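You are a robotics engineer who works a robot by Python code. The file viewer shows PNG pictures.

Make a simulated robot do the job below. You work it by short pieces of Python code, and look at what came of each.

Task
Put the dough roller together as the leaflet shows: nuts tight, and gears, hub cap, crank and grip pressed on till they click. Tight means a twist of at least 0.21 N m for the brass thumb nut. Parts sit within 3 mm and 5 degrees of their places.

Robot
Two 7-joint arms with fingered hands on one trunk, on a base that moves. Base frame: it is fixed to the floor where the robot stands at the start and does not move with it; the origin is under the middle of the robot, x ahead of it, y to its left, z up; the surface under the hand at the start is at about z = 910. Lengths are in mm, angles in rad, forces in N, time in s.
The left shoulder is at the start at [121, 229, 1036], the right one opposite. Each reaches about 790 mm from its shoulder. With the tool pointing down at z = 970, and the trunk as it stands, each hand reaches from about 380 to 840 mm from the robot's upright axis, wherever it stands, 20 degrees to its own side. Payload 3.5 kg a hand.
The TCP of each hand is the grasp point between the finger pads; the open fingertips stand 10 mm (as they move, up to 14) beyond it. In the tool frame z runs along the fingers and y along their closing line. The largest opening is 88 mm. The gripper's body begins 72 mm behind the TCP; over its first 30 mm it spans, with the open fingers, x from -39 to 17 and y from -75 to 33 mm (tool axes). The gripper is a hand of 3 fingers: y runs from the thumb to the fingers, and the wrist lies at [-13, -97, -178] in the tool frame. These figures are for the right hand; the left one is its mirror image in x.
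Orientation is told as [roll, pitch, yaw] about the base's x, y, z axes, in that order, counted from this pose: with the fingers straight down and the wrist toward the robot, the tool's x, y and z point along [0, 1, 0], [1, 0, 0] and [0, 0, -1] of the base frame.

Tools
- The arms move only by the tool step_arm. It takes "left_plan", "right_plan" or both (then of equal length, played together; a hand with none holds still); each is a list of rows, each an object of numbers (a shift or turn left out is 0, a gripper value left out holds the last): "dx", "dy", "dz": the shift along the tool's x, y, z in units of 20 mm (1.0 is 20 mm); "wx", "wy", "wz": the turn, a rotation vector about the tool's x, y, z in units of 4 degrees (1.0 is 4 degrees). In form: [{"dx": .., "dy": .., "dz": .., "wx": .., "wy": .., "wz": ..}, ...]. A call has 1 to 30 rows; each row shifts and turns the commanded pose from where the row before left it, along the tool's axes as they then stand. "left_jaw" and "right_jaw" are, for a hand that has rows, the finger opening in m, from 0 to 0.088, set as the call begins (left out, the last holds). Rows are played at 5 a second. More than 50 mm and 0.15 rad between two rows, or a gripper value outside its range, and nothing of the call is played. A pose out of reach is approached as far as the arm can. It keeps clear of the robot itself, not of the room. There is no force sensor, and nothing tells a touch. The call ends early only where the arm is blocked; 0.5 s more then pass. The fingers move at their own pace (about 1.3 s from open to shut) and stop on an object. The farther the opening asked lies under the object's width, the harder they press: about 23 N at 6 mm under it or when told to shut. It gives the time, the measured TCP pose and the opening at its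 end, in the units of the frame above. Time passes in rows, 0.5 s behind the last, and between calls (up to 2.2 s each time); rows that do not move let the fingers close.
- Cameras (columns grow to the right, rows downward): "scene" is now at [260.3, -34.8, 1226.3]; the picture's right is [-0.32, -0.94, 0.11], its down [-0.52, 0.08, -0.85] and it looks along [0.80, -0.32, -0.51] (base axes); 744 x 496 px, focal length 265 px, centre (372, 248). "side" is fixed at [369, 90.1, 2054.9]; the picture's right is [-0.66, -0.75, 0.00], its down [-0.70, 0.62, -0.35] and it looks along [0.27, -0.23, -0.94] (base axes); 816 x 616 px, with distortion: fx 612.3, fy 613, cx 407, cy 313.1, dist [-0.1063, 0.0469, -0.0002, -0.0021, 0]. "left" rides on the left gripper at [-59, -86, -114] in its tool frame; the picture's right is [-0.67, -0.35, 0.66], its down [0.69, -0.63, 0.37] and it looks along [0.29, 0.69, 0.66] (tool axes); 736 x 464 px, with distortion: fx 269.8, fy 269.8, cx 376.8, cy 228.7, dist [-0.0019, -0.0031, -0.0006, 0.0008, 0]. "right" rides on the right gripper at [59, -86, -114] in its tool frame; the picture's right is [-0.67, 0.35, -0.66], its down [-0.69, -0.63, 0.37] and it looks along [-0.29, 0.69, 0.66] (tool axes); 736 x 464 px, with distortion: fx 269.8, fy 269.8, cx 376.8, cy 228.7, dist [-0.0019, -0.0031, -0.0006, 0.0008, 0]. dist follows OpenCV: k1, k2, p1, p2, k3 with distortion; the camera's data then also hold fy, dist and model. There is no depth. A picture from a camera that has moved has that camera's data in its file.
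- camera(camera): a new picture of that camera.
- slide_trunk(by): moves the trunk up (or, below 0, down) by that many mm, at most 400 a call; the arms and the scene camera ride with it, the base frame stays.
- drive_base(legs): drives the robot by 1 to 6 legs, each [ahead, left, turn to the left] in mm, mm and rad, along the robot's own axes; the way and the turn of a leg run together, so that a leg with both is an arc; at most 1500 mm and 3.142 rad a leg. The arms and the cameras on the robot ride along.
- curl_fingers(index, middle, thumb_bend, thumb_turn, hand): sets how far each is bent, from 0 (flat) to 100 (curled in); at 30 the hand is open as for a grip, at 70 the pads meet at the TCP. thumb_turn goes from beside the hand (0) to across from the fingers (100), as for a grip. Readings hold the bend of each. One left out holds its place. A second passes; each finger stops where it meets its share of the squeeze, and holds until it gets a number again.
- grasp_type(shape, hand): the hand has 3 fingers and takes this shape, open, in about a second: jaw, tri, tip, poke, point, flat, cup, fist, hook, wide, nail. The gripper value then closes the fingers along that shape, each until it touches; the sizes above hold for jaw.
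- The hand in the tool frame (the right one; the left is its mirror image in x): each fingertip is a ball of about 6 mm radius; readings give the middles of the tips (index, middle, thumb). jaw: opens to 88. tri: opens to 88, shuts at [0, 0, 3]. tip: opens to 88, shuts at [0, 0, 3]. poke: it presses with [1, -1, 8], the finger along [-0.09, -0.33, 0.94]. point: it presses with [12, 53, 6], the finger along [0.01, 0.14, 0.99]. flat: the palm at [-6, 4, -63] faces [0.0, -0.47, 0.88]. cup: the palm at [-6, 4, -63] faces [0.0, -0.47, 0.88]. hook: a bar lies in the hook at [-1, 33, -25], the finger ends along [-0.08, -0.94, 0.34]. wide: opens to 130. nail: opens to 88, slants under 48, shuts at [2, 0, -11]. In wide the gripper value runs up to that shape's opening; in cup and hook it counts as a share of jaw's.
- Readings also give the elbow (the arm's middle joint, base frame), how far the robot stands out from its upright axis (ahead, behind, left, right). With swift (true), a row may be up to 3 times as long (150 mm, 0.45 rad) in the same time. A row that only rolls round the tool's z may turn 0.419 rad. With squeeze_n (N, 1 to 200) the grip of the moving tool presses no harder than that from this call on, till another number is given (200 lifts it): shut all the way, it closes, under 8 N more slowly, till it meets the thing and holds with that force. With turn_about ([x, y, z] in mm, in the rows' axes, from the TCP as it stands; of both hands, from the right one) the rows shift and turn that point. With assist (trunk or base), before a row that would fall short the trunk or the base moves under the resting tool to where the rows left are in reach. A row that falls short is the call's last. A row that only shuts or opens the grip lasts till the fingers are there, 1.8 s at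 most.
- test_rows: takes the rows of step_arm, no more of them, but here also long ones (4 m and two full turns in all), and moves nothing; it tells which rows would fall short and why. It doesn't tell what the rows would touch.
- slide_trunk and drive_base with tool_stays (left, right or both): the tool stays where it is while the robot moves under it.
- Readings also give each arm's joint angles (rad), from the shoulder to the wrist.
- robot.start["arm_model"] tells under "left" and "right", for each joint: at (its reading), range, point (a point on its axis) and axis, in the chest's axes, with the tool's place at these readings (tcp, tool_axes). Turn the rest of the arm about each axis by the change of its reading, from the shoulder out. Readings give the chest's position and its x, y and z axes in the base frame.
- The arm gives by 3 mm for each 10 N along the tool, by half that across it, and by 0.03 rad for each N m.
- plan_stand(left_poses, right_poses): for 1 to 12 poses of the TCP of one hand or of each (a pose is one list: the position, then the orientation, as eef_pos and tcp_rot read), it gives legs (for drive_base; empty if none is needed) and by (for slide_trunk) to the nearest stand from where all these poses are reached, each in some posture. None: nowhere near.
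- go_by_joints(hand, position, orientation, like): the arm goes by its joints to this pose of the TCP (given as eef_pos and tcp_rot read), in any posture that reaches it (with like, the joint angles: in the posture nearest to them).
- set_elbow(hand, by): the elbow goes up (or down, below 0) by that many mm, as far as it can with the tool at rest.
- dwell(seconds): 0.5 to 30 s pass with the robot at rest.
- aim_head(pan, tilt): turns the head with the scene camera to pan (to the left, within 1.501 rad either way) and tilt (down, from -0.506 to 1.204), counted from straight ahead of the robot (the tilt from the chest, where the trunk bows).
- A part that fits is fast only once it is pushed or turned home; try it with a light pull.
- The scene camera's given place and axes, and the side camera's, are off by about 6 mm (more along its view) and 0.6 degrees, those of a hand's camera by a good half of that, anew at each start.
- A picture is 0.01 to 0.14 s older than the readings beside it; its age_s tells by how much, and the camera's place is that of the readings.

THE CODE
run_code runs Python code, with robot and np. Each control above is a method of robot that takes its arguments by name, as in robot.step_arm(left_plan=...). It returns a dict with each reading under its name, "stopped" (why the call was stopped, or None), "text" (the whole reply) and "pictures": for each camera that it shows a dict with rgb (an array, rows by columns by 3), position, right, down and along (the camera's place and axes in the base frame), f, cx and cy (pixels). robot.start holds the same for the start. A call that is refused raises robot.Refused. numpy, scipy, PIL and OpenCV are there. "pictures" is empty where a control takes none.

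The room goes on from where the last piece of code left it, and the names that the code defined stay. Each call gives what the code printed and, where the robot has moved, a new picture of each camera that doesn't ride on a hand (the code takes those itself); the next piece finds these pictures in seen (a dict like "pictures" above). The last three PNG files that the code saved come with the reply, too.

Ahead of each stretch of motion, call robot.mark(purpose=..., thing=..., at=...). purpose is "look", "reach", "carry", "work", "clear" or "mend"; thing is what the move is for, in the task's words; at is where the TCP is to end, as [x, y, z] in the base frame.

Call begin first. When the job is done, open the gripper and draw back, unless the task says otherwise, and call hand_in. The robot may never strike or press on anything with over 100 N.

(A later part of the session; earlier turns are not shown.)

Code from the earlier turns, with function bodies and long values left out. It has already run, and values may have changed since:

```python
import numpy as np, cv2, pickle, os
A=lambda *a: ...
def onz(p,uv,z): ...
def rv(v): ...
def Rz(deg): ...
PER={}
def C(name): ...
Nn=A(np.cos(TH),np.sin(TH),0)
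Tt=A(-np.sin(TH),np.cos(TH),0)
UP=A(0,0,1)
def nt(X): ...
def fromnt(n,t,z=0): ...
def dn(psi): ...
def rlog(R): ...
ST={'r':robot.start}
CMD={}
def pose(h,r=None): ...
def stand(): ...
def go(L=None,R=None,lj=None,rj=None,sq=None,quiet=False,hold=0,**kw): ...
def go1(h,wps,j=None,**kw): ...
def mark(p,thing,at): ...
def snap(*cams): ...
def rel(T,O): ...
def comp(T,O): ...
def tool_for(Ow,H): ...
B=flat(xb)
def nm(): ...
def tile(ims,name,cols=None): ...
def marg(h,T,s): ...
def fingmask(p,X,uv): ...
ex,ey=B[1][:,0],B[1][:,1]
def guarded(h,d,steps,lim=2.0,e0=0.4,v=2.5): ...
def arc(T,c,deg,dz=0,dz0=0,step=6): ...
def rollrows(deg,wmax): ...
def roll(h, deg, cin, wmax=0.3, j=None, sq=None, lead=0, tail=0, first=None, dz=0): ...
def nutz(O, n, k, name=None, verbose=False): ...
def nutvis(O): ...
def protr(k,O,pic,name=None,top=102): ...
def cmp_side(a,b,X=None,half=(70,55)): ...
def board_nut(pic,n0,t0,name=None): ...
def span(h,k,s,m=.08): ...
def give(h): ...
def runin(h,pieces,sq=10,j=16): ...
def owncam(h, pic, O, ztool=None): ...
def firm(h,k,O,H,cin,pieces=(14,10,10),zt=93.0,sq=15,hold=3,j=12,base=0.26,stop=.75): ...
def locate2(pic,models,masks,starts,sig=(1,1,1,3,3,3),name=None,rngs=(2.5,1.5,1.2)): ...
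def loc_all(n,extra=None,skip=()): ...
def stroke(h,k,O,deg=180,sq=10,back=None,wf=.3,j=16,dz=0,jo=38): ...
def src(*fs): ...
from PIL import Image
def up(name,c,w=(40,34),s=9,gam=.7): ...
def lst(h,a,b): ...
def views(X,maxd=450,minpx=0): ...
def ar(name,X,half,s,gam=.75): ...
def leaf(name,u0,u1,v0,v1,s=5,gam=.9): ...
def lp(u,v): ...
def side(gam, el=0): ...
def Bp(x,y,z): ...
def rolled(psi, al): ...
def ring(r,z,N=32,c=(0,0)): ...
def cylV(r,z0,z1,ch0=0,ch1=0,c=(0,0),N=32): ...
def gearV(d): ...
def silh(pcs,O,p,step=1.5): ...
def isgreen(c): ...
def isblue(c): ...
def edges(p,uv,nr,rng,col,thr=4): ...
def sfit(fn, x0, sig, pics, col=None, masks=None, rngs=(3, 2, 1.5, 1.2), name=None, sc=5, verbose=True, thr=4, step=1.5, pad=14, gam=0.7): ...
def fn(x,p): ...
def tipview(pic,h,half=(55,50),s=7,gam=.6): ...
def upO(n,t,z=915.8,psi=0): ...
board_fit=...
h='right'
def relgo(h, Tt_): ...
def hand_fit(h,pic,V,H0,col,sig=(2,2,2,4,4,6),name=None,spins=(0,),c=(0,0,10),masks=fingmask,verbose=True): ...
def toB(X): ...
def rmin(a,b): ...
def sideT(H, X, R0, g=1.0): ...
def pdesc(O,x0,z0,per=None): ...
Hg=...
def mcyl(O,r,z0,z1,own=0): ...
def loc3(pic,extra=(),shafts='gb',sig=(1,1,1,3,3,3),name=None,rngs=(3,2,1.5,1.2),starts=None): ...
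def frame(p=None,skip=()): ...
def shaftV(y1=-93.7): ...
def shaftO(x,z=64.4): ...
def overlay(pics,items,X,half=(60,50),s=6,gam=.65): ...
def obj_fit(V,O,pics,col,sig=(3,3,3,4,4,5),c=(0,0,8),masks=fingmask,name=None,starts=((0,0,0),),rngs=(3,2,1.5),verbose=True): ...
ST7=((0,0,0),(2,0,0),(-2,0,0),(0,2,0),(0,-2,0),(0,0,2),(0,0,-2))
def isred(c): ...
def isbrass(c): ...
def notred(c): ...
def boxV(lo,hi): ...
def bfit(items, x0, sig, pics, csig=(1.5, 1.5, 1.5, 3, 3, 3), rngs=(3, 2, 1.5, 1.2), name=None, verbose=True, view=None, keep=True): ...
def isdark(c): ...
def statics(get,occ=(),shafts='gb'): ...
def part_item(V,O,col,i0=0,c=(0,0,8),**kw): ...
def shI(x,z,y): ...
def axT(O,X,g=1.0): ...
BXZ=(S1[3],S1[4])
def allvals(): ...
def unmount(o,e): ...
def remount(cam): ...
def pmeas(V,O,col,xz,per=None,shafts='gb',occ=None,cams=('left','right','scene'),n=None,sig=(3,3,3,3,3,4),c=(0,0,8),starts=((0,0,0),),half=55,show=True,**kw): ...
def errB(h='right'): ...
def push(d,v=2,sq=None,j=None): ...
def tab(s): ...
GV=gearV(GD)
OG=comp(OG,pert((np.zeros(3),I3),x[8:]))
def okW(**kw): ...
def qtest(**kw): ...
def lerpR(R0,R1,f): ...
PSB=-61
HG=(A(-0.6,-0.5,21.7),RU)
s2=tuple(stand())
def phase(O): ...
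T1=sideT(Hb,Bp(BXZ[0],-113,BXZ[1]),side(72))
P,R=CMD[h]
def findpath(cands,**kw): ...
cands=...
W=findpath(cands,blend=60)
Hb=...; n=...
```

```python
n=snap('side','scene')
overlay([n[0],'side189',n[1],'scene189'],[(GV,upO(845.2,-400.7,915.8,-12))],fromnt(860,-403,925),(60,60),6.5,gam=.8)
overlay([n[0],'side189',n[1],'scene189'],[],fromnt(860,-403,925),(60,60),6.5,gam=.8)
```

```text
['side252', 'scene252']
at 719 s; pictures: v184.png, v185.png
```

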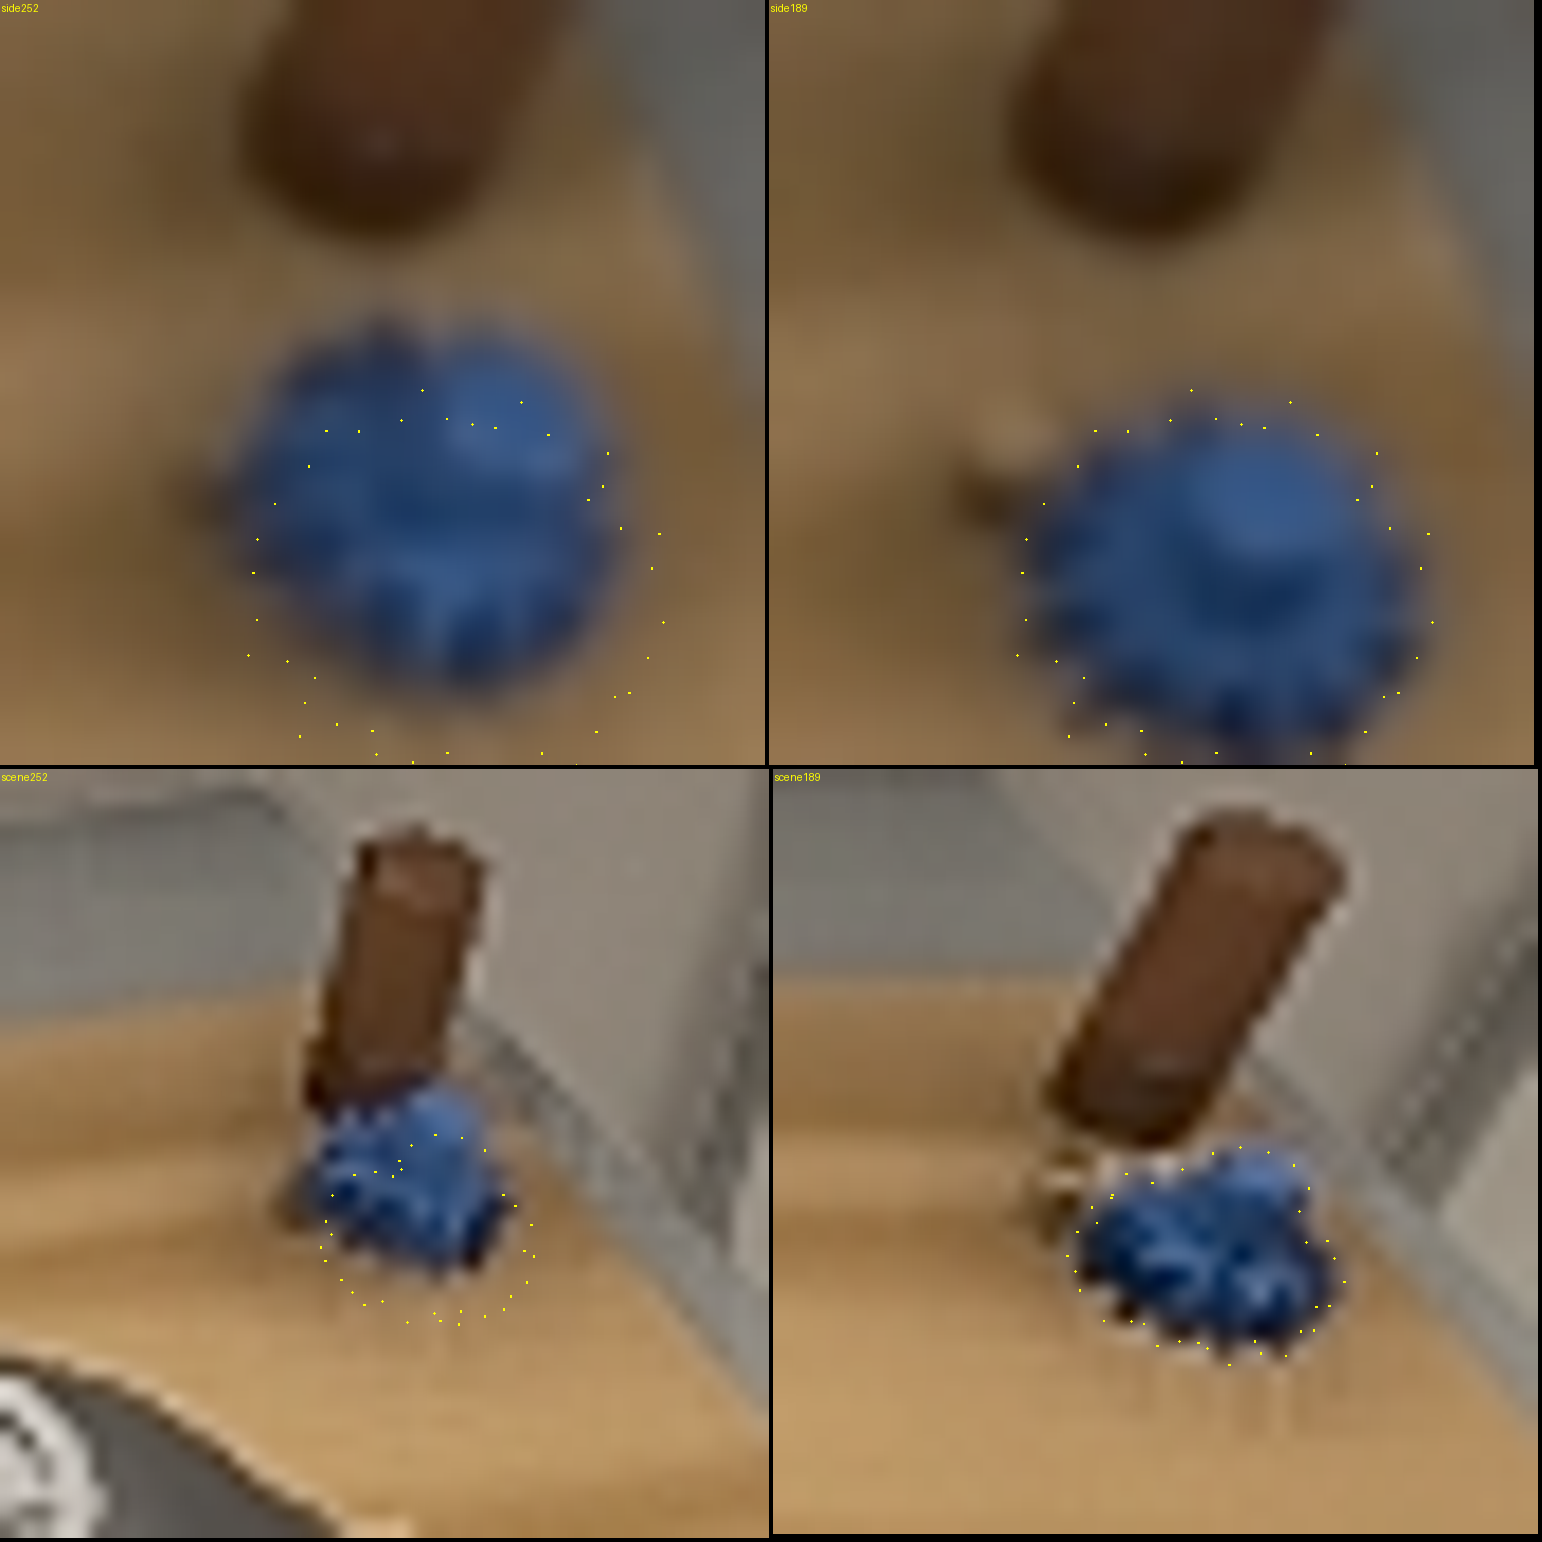

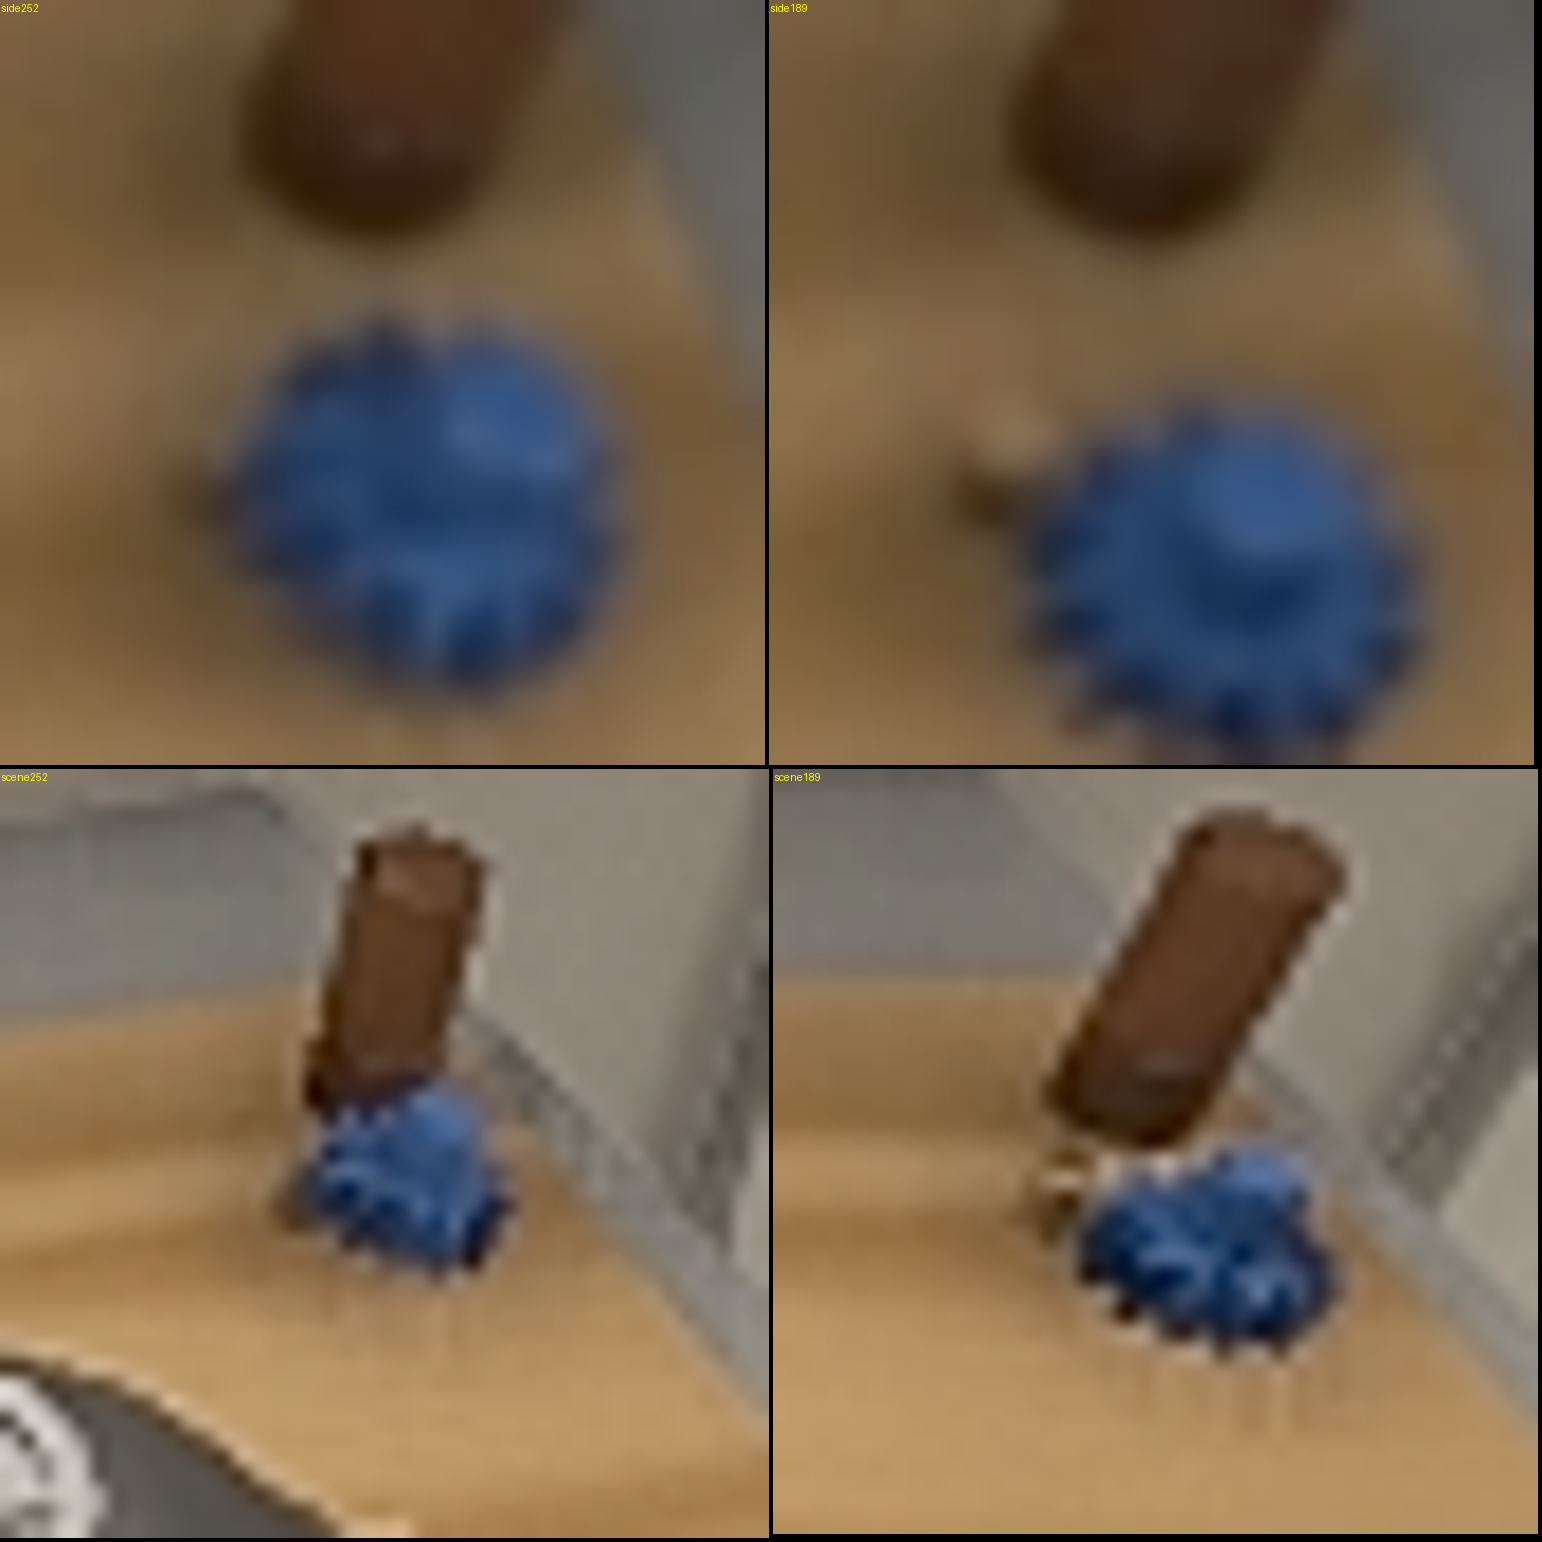

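```python
Tn=tool_for(upO(850,-401,915.8,PSB),HG); hov=(Tn[0]+UP*44,Tn[1]); P,R=CMD[h]
cands=[[(P-ey*45+UP*12,R),(fromnt(*m),lerpR(R,hov[1],f)),(hov[0]+UP*28-Nn*8+Tt*18,hov[1]),hov] for m,f in(((760,-100,1025),.55),((760,-100,1025),.7),((760,-100,1025),.4))]
W=findpath(cands,blend=60)
if W:
    mark('mend','blue gear',hov[0])
    go(R=W,rj=24,blend=60,v=34)
    n=snap('right','scene','side')
    overlay(n[:1],[],fromnt(853,-401,928),(70,70),6)
```

```text
0 every row is in reach
r t725 nt [ 852.1 -405.4  980.5] psi -61.0 z [-0. -0. -1.] err [ 1.3 -4.3 -1. ] rot [-0.18  0.09  0.01] w 21.9 q [ 1.7  0.7 -1.9  0.6  1.9 -1.4  1.7] el [ 505. -306. 1192.]
['right253', 'scene253', 'side253']
at 725 s; pictures: scene, side, v186.png
```

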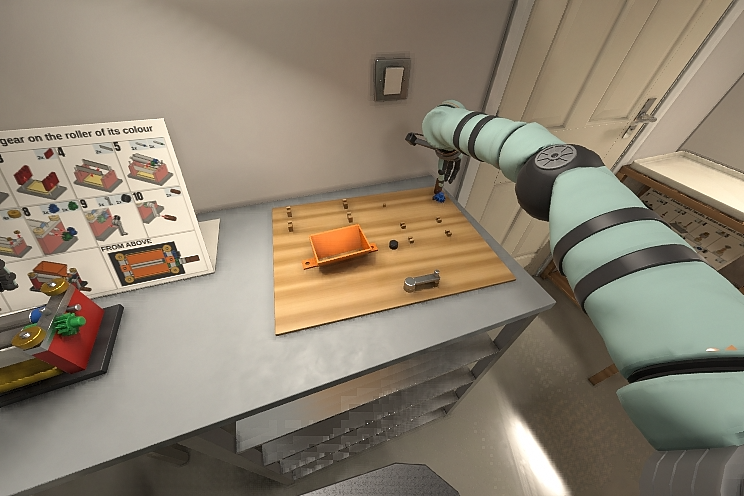

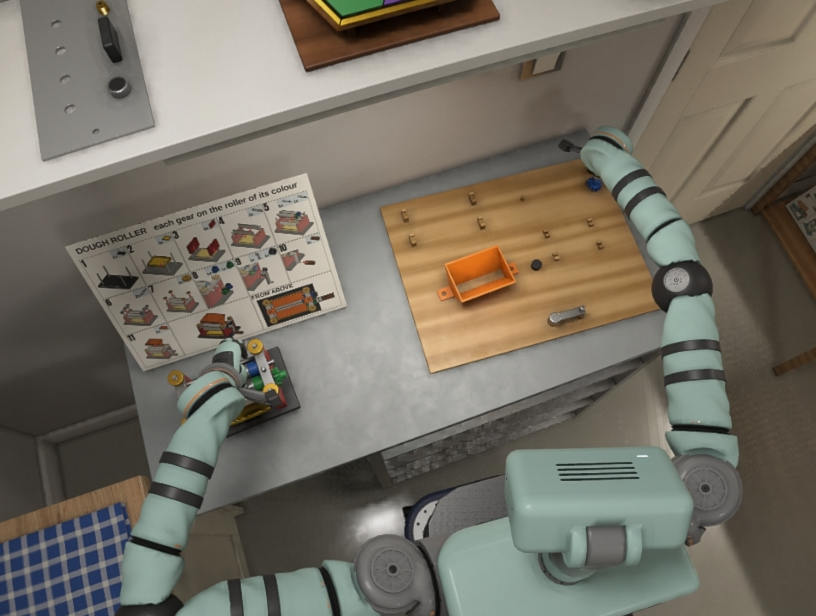

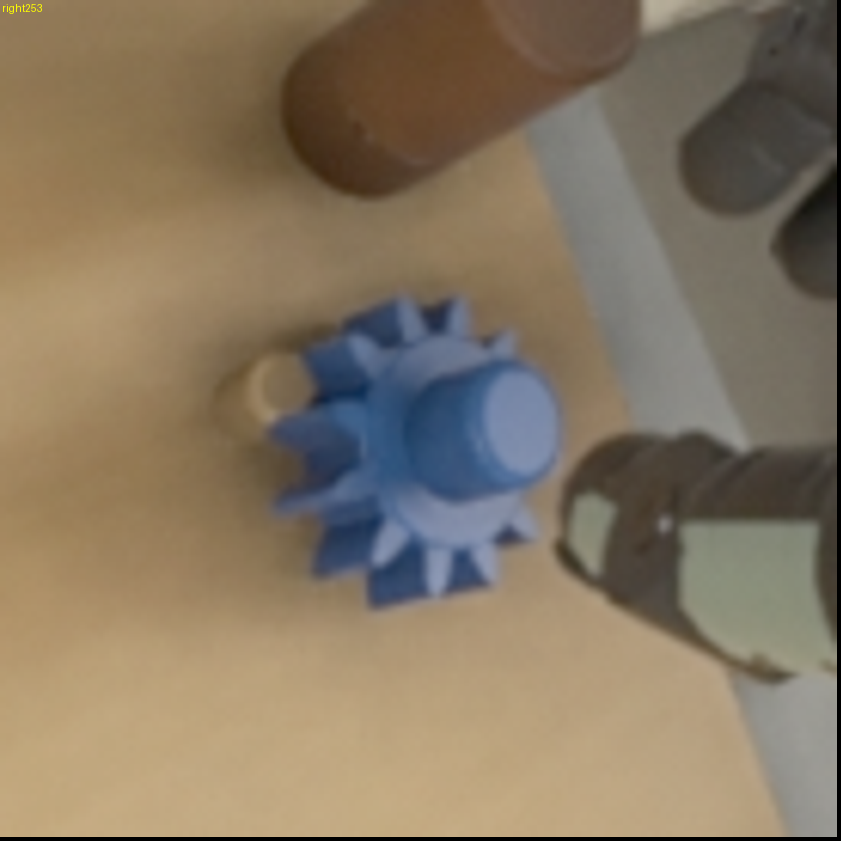

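```python
def tiltO(x):  # n,t,z of the bore face, lean toward n and t (deg), spin
    w=np.radians(x[3])*np.cross(UP,Nn)+np.radians(x[4])*np.cross(UP,Tt); return fromnt(*x[:3]),rv(w)@Rz(x[5]-21.4)
best=[]
for ln in((-14,-12),(-8,-16),(-18,-6)):
  for ph in(0,10,20):
    for dn_,dt in((0,0),(3,0),(0,3)):
        x=sfit(lambda x,p:(GV,tiltO(x)),[851+dn_,-399+dt,920,*ln,ph],[4,4,1.2,8,8,10],n[:1],isblue,fingmask,rngs=(6,4,2.5,1.5),verbose=False); best.append((sfit.score,x))
best.sort(key=lambda b:-b[0]); print([round(b[0]) for b in best[:8]])
xt=sfit(lambda x,p:(GV,tiltO(x)),best[0][1],[4,4,2,8,8,10],n[:1],isblue,fingmask,rngs=(1.5,1.2),name=nm()); Ot=tiltO(xt)
print('lowest',(np.vstack(GV)@Ot[1].T+Ot[0])[:,2].min().round(1),'tilt',np.degrees(np.arccos(Ot[1][2,2])).round(1),'hub top',nt(Ot[0]+Ot[1][:,2]*22).round(1))
def isbrown(c): return np.clip((.74-c[...,1]/(c[...,0]+4))/.08,0,1)*np.clip((165-c[...,0])/20,0,1)
xr=sfit(lambda x,p:([cylV(x[3],0,x[4],1,1.5)],upO(*x[:3])),[890.5,-417,914.8,10.8,45],[4,4,.3,.5,2],n[:1],isbrown,fingmask,rngs=(5,3,2,1.3),name=nm())
```

```text
[70, 70, 68, 67, 67, 67, 66, 66]
fit [ 850.99 -400.67  919.3    -3.44   -6.49   26.22] sd [0.11 0.34 0.62 0.75 1.14 0.38] right253 93/121 0.39 score 69
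lowest 917.2 tilt 7.3 hub top [ 849.7 -403.2  941.1]
fit [ 890.02 -417.25  914.81   10.95   46.41] sd [0.07 0.24 0.3  0.06 0.25] right253 105/110 0.17 score 98
at 725 s; pictures: v187.png, v188.png
```

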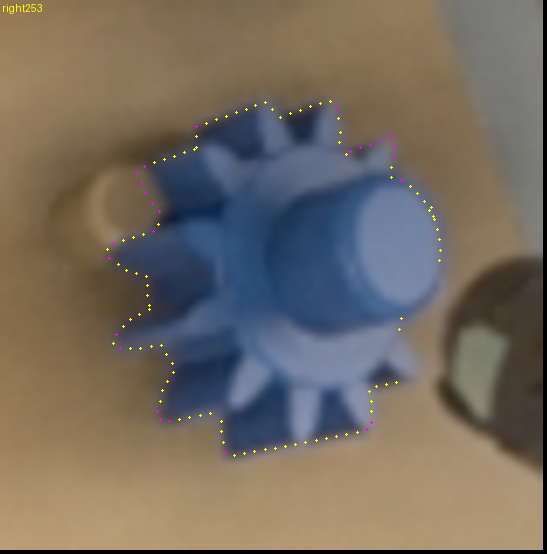

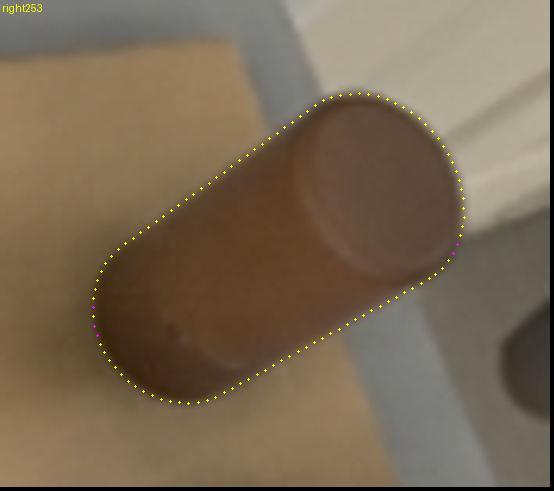

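```python
GRV=[cylV(10.95,0,46.0,1,1.5)]; GA=np.vstack(GV)
def tiltC(x,zb=915.0):
    P,R=tiltO([x[0],x[1],0,x[2],x[3],x[4]]); return P+UP*(zb+16.5*np.hypot(R[0,2],R[1,2])),R
best=[]
for ln in((-10,-10),(-4,-12),(-12,-3),(-4,-6),(-14,-14)):
  for ph in(20,26,32):
    for dn_,dt in((0,0),(1.5,0),(0,1.5),(0,-1.5)):
        x=sfit(lambda x,p:(GV,tiltC(x)),[851+dn_,-400.7+dt,*ln,ph],[4,4,8,8,10],n[:1],isblue,fingmask,rngs=(4,2.5,1.5,1.2),verbose=False,step=1.0); best.append((sfit.score,x))
best.sort(key=lambda b:-b[0]); print([(round(b[0]),b[1].round(1).tolist()) for b in best[:6]])
Ot=tiltC(best[0][1])
tips=np.array([[16.5*np.cos(a),16.5*np.sin(a),10.4] for a in np.arange(12)*np.pi/6])
overlay(n[:2],[(GV,Ot),(ring(5.6,21.9),Ot),(ring(7,10.4),Ot),(ring(12,10.4,48),Ot),(tips,Ot),(GRV,upO(890,-417.25,914.8))],Ot[0]+UP*10,(42,42),9,gam=.6)
```

```text
[(101, [850.8, -401.6, -3.9, -7.9, 25.9]), (101, [850.8, -401.6, -3.7, -7.9, 25.9]), (101, [850.8, -401.6, -3.9, -7.8, 25.9]), (100, [850.8, -401.6, -3.6, -7.8, 25.8]), (100, [850.8, -401.5, -4.1, -8.0, 26.0]), (100, [850.8, -401.6, -3.8, -7.7, 25.8])]
at 725 s; pictures: v189.png
```

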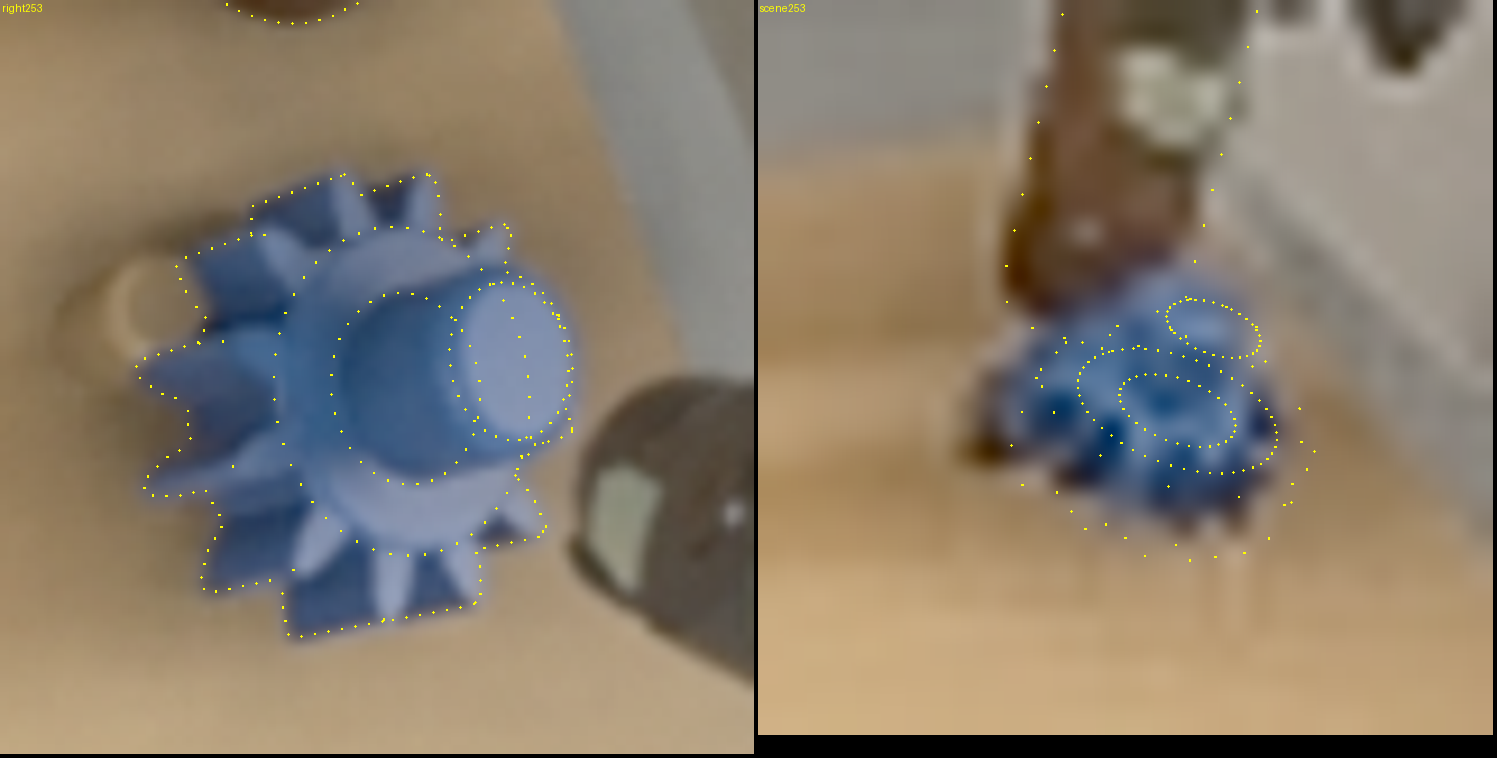

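```python
def isblue(c): return np.clip(((c[...,2]-c[...,0])/(c[...,2]+12)-.06)/.16,0,1)
best=[]
for ln in((-10,-10),(-4,-12),(-12,-3),(-4,-6),(-8,-16)):
  for z_ in(918,921):
    for dt in(0,1.5):
        x=sfit(lambda x,p:(GV,tiltO(x)),[851,-401+dt,z_,*ln,26],[4,4,3,8,8,10],n[:1],isblue,None,rngs=(4,2.5,1.5,1.2),verbose=False,step=1.0); best.append((sfit.score,x))
best.sort(key=lambda b:-b[0]); print([(round(b[0]),b[1].round(1).tolist()) for b in best[:6]])
Ot=tiltO(best[0][1]); print('lowest',(GA@Ot[1].T+Ot[0])[:,2].min().round(1),'tilt',np.degrees(np.arccos(Ot[1][2,2])).round(1),'hub top',nt(Ot[0]+Ot[1][:,2]*22).round(1))
xp=sfit(lambda x,p:([cylV(x[2],0,x[3],0,.7)],upO(x[0],x[1],914.8)),[862,-389.5,4,9],[3,3,.5,3],['right247'],None,lambda p,X,uv:isblue(p['rgb'][uv[:,1].astype(int),uv[:,0].astype(int)].astype(float))<.2,rngs=(4,2.5,1.5))
overlay([n[0],'right247',n[1]],[(GV,Ot),(ring(5.6,21.9),Ot),(tips,Ot),([cylV(xp[2],0,xp[3],0,.7)],upO(xp[0],xp[1],914.8))],Ot[0]+UP*8,(36,36),8,gam=.6)
```

```text
[(134, [851.0, -400.6, 919.1, -3.8, -7.7, 26.1]), (134, [851.0, -400.6, 919.0, -3.9, -7.7, 26.1]), (134, [851.0, -400.6, 919.1, -4.1, -8.1, 26.2]), (134, [851.0, -400.6, 919.0, -3.8, -7.9, 26.1]), (134, [851.0, -400.6, 919.0, -3.9, -7.9, 26.1]), (134, [851.0, -400.5, 919.1, -3.9, -8.2, 26.1])]
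lowest 916.6 tilt 8.6 hub top [ 849.5 -403.5  940.8]
fit [ 863.34 -387.49    3.5    11.4 ] sd [0.11 0.22 0.13 0.67] right247 27/33 0.35 score 21
at 725 s; pictures: v190.png
```

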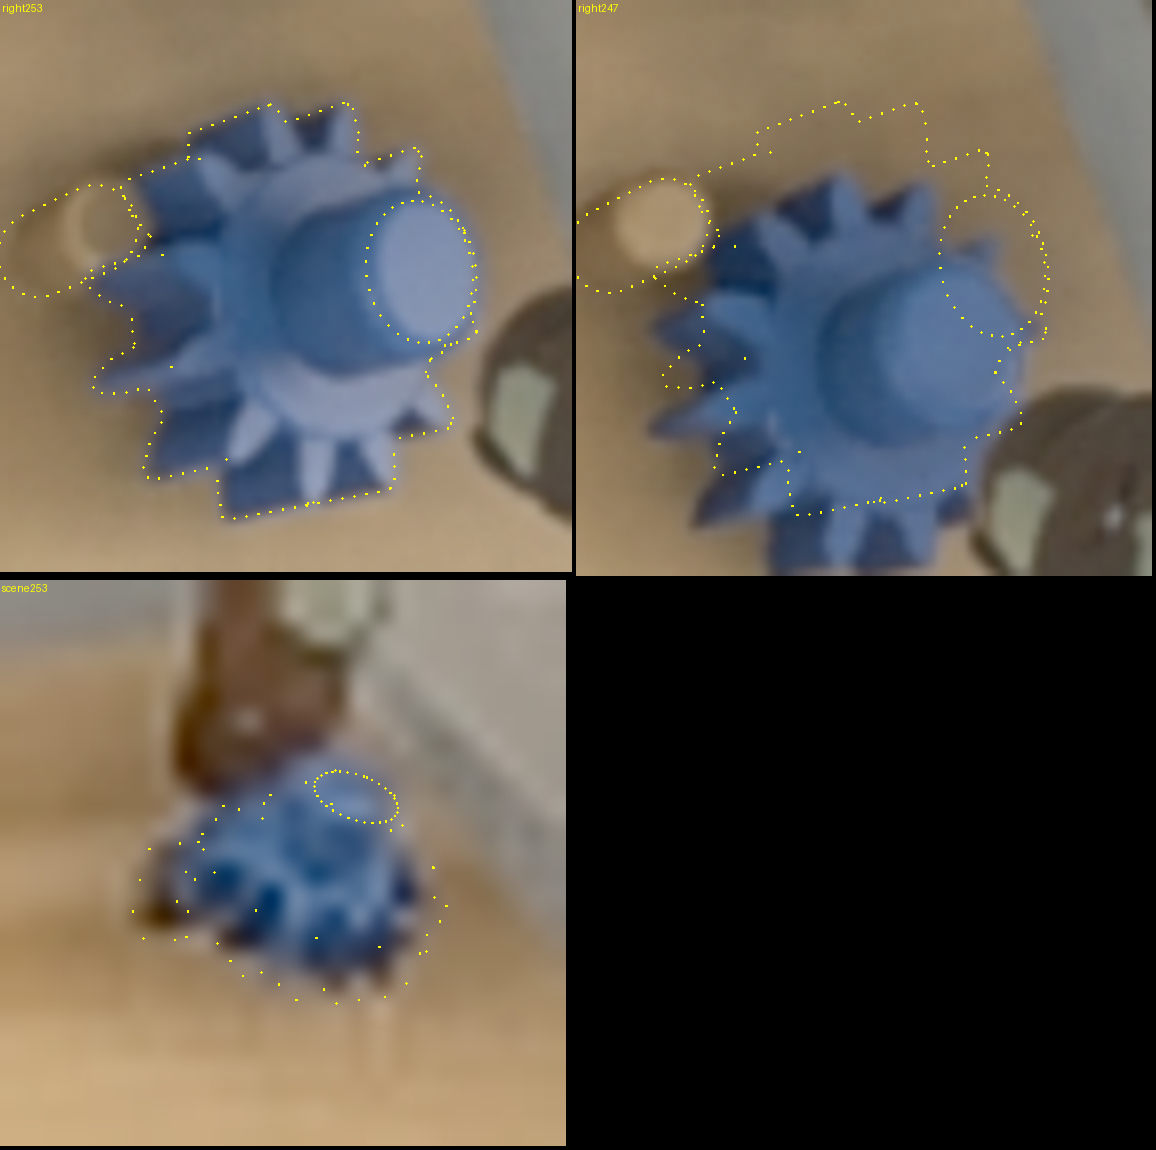

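```python
rows=[]
for q,col,H0 in(('right238',isgreen,Hg),('right239',isgreen,Hg),('right240',isgreen,Hg),('right241',isgreen,Hg),('right248',isblue,Hb),('right249',isblue,Hb),('right250',isblue,Hb)):
    sv=PER[q].copy(); PER[q]=np.zeros(6)
    H=hand_fit(h,q,GV,(A(-1.5,-1,22.5),rmin(H0[1][:,2],A(0,0,-1))@H0[1]),col,sig=(2,2,3,3,3,8),spins=(0,5),verbose=False); PER[q]=sv
    print(q,C(q)['st']['right_fingertips'],round(sfit.score))
Image.fromarray(np.vstack([np.hstack([up(q,(338,285),(50,48),4,.6) for q in r_]) for r_ in(('right238','right239','right240','right241'),('right248','right249','right250','right251'))])).save(nm())
```

```text
in hand [-0.9 -2.  18.8] axis lean (x,y) deg [-0.6 -0.6]
right238 [[6.7, 10.2, 3.1], [-6.6, 15.3, 3.1], [0.6, -15.8, 3.0]] 33
  in hand [-2.   0.6 22.4] axis lean (x,y) deg [-1.9 -0.4]
right239 [[6.9, 9.2, 3.7], [-7.1, 15.9, 4.5], [-1.5, -14.7, 2.2]] 49
  in hand [-0.3 -0.4 23.2] axis lean (x,y) deg [-0.4 -0.4]
right240 [[6.8, 7.9, 2.7], [-8.2, 10.1, 1.6], [0.4, -10.4, 2.2]] 56
  in hand [-0.6 -1.9 24. ] axis lean (x,y) deg [0.4 0.5]
right241 [[6.8, 7.9, 2.7], [-7.9, 9.6, 2.8], [0.4, -10.4, 2.2]] 67
  in hand [-2.  -2.  24.9] axis lean (x,y) deg [-0.8  0. ]
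right248 [[6.2, 9.7, 2.4], [-8.3, 15.8, 3.8], [0.8, -15.3, 2.4]] 45
  in hand [-2.3 -1.2 24.2] axis lean (x,y) deg [-2.   1.5]
right249 [[6.2, 9.7, 2.4], [-7.4, 16.3, 3.6], [1.6, -14.8, 1.5]] 42
  in hand [-3.2 -0.1 25.8] axis lean (x,y) deg [-0.8  0.8]
right250 [[6.2, 9.7, 2.4], [-7.4, 16.3, 3.6], [1.6, -14.8, 1.5]] 48
at 725 s; pictures: v191.png
```

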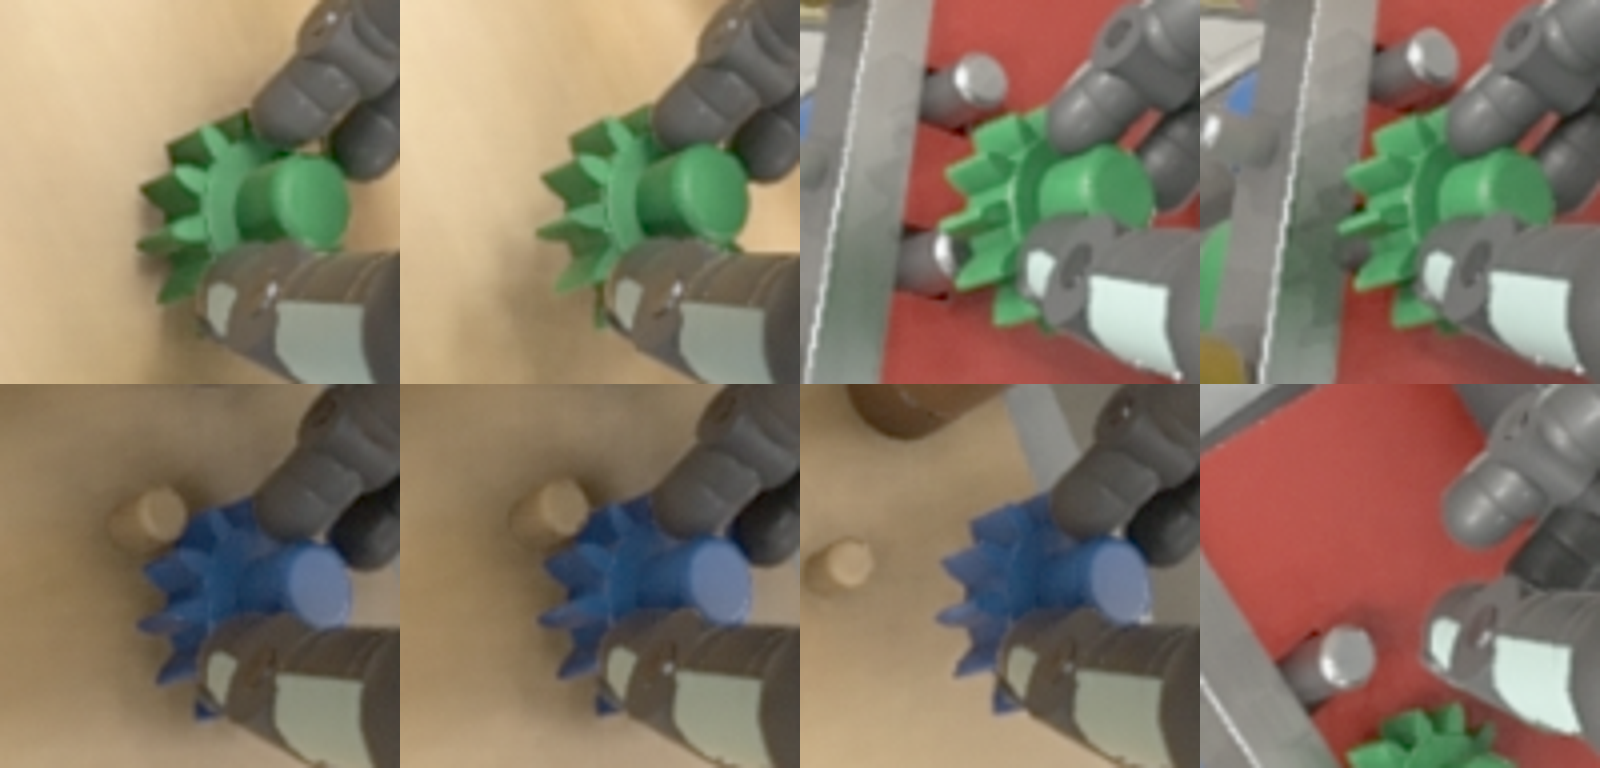

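```python
x=sfit(lambda x,p:(GV,tiltO(x)),[851,-400.6,918.8,-4.6,-9.5,26.1],[4,4,.3,.5,.5,10],n[:1],isblue,None,rngs=(1.5,1.2),step=1.0); Ot=tiltO(x); ax=Ot[1][:,2]
Rt=rmin(UP,ax)@dn(PSB); HP=A(-0.8,-0.8,23.3)
Tn=(Ot[0]-Rt@HP,Rt); Tg=relgo(h,Tn); T2=(Tg[0]+ax*15,Rt)
ok,t_=qtest(R=[T2,Tg],v=8); print(t_[:150])
if ok:
    go1(h,[T2],15,v=8,w=.06,hold=1); print(ST['r'][h+'_fingertips'])
    n=snap('right')
    x=sfit(lambda x,p:(GV,tiltO(x)),x,[3,3,1.5,2,2,5],n,isblue,fingmask,rngs=(4,2.5,1.5,1.2),step=1.0,name=nm()); Ot=tiltO(x); print(rel(pose(h),Ot)[0].round(1))
```

```text
fit [ 851.01 -400.57  918.88   -4.5    -9.29   26.29] sd [0.06 0.16 0.25 0.34 0.41 0.25] right253 183/203 0.42 score 129
every row is in reach
right fingertips at the last pose, as now bent (base frame): [[653.0, -700.0, 937.0], [639.0, -703.0, 935.0], [641.0, -666.0, 94
r t726 nt [ 847.1 -404.9  956.1] psi -61.0 z [ 0.08  0.16 -0.98] err [-0.6 -2.2 -1.5] rot [-0.12  0.18 -0.41] w 14.4 q [ 1.7  0.8 -1.9  0.7  2.  -1.2  1.7] el [ 491. -339. 1196.]
[[6.6, 13.0, 3.8], [-6.6, 12.8, 3.5], [-0.1, -14.3, 3.0]]
['right254']
fit [ 851.27 -399.8   919.51   -4.55  -10.37   26.43] sd [0.07 0.22 0.44 0.52 0.61 0.25] right254 150/163 0.30 score 124
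[ 0.8  1.3 37.1]
at 726 s; pictures: scene, side, v192.png
```

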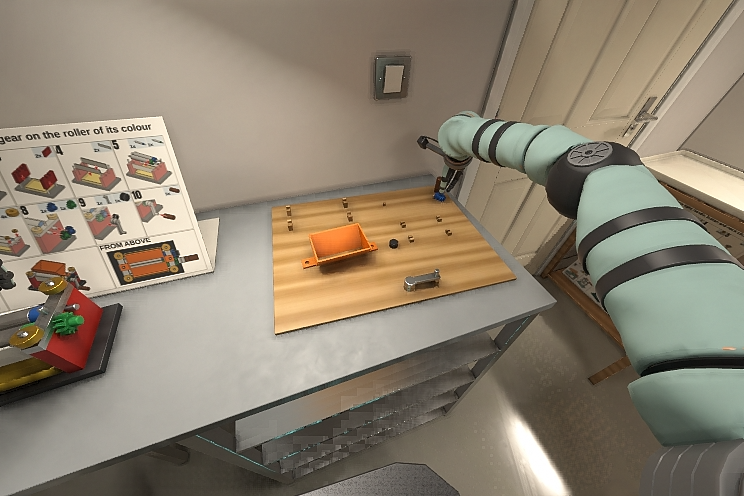

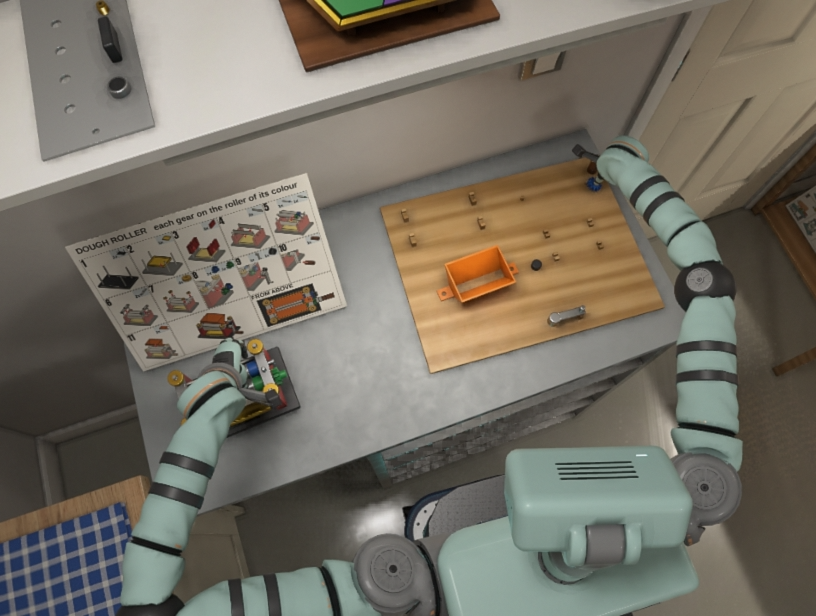

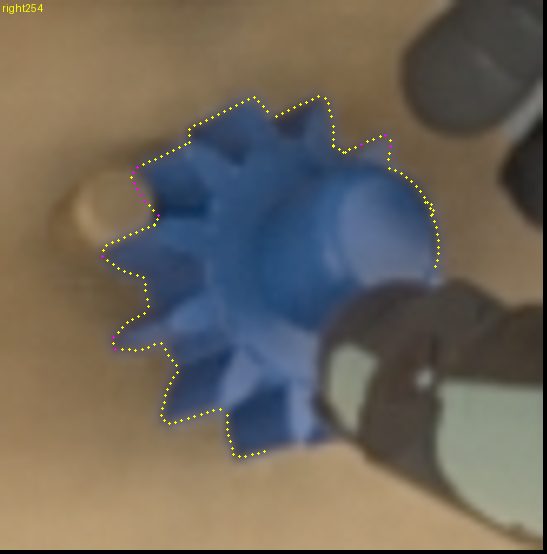

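```python
P,R=CMD[h]; d=A(0.6,1.6,37.6)-A(-0.8,-0.8,23.2)
go1(h,[(P+R@A(d[0],d[1],2.5),R),(P+R@d,R)],v=4,blend=2)
n=snap('right')
go1(h,[CMD[h]],4,sq=9,hold=4); print(ST['r'][h+'_fingertips'])
n+=snap('right')
Hb=hand_fit(h,n[1],GV,(A(-0.8,-0.8,23.2),rel(pose(h),Ot)[1]),isblue,sig=(2,2,2,4,4,6))
Image.fromarray(np.hstack([up(q,(338,285),(50,48),5,.6) for q in('right240',*n)])).save(nm())
```

```text
r t728 nt [ 850.  -403.4  943.8] psi -60.9 z [ 0.07  0.16 -0.98] err [-1.3 -1.5  0.4] rot [-0.18  0.28 -0.28] w 14.4 q [ 1.7  0.8 -1.9  0.7  2.  -1.2  1.7] el [ 496. -333. 1185.]
['right255']
r t729 nt [ 850.  -403.5  943.8] psi -61.0 z [ 0.07  0.16 -0.98] err [-1.3 -1.6  0.4] rot [-0.18  0.28 -0.4 ] w 3.8 q [ 1.7  0.8 -1.9  0.7  2.  -1.2  1.7] el [ 496. -333. 1185.]
[[6.8, 7.3, 3.4], [-7.2, 6.5, 3.6], [0.0, -7.0, 1.4]]
['right256']
fit [ 0.73 -0.13  0.67 -1.48 -0.98  3.7 ] sd [1.29 0.96 1.7  3.89 3.74 3.77] right256 6/94 0.23 score 5
  in hand [ 0.1 -0.4 22.5] axis lean (x,y) deg [1.8 0.5]
at 729 s; pictures: scene, side, v193.png
```

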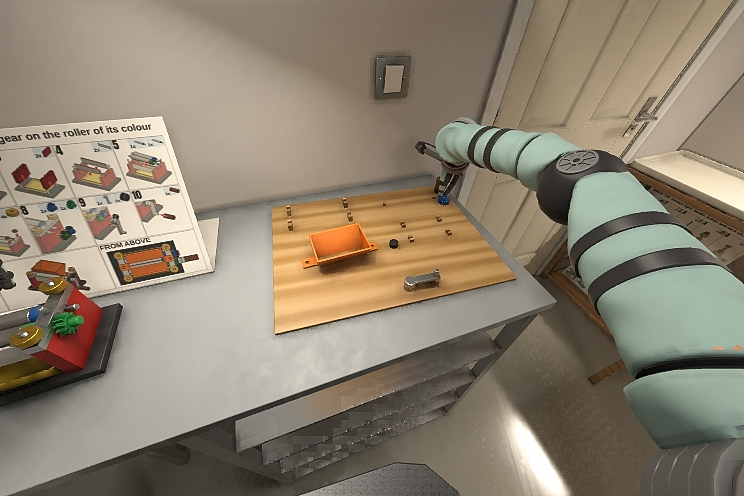

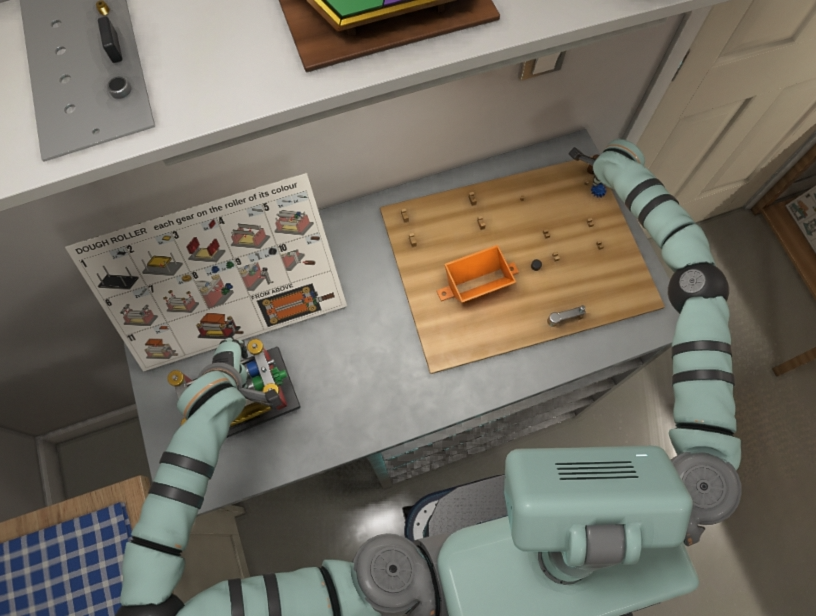

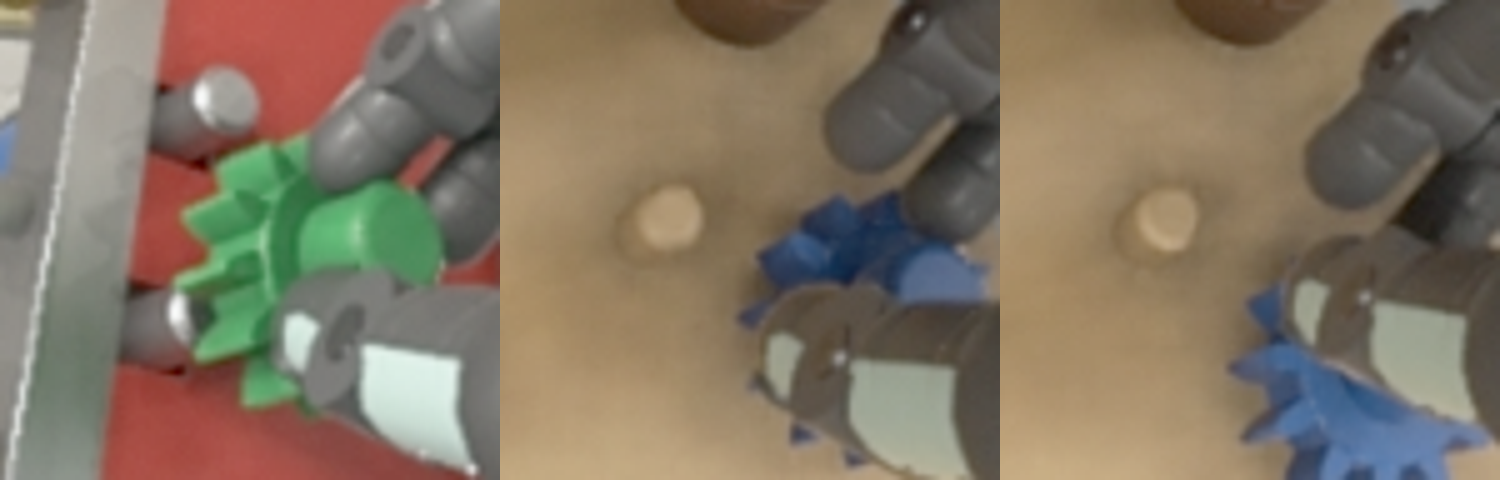

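```python
n2=snap('side'); 
uv=A(338-50+ (1370-1000)/5,285-48+430/5); Xg=onz(C(n[1]),uv,925.5) if True else None; print(nt(Xg).round(1))
P,R=CMD[h]; Tn=tool_for(upO(nt(Xg)[0],nt(Xg)[1],915.8,PSB),HG); hov=(Tn[0]+UP*30,Tn[1])
go1(h,[(P+UP*14,R),hov],22,v=8,w=.06,blend=8)
n=snap('right'); xb=board_fit(n[0],GV,nt(Xg)[0],nt(Xg)[1],5,isblue,name=nm(),zs=1)
```

```text
['side257']
[ 830.  -399.5  925.5]
r t731 nt [ 828.5 -401.7  968.3] psi -61.0 z [-0.01  0.   -1.  ] err [-2.3 -2.1  0.8] rot [ 0.12  0.26 -0.05] w 21.6 q [ 1.8  0.9 -2.   0.9  1.9 -1.3  1.8] el [ 491. -335. 1216.]
['right258']
fit [ 834.48 -400.64  916.22  -16.54] sd [0.11 0.47 0.72 0.57] right258 28/130 0.31 score 23
at 731 s; pictures: scene, side, v194.png
```

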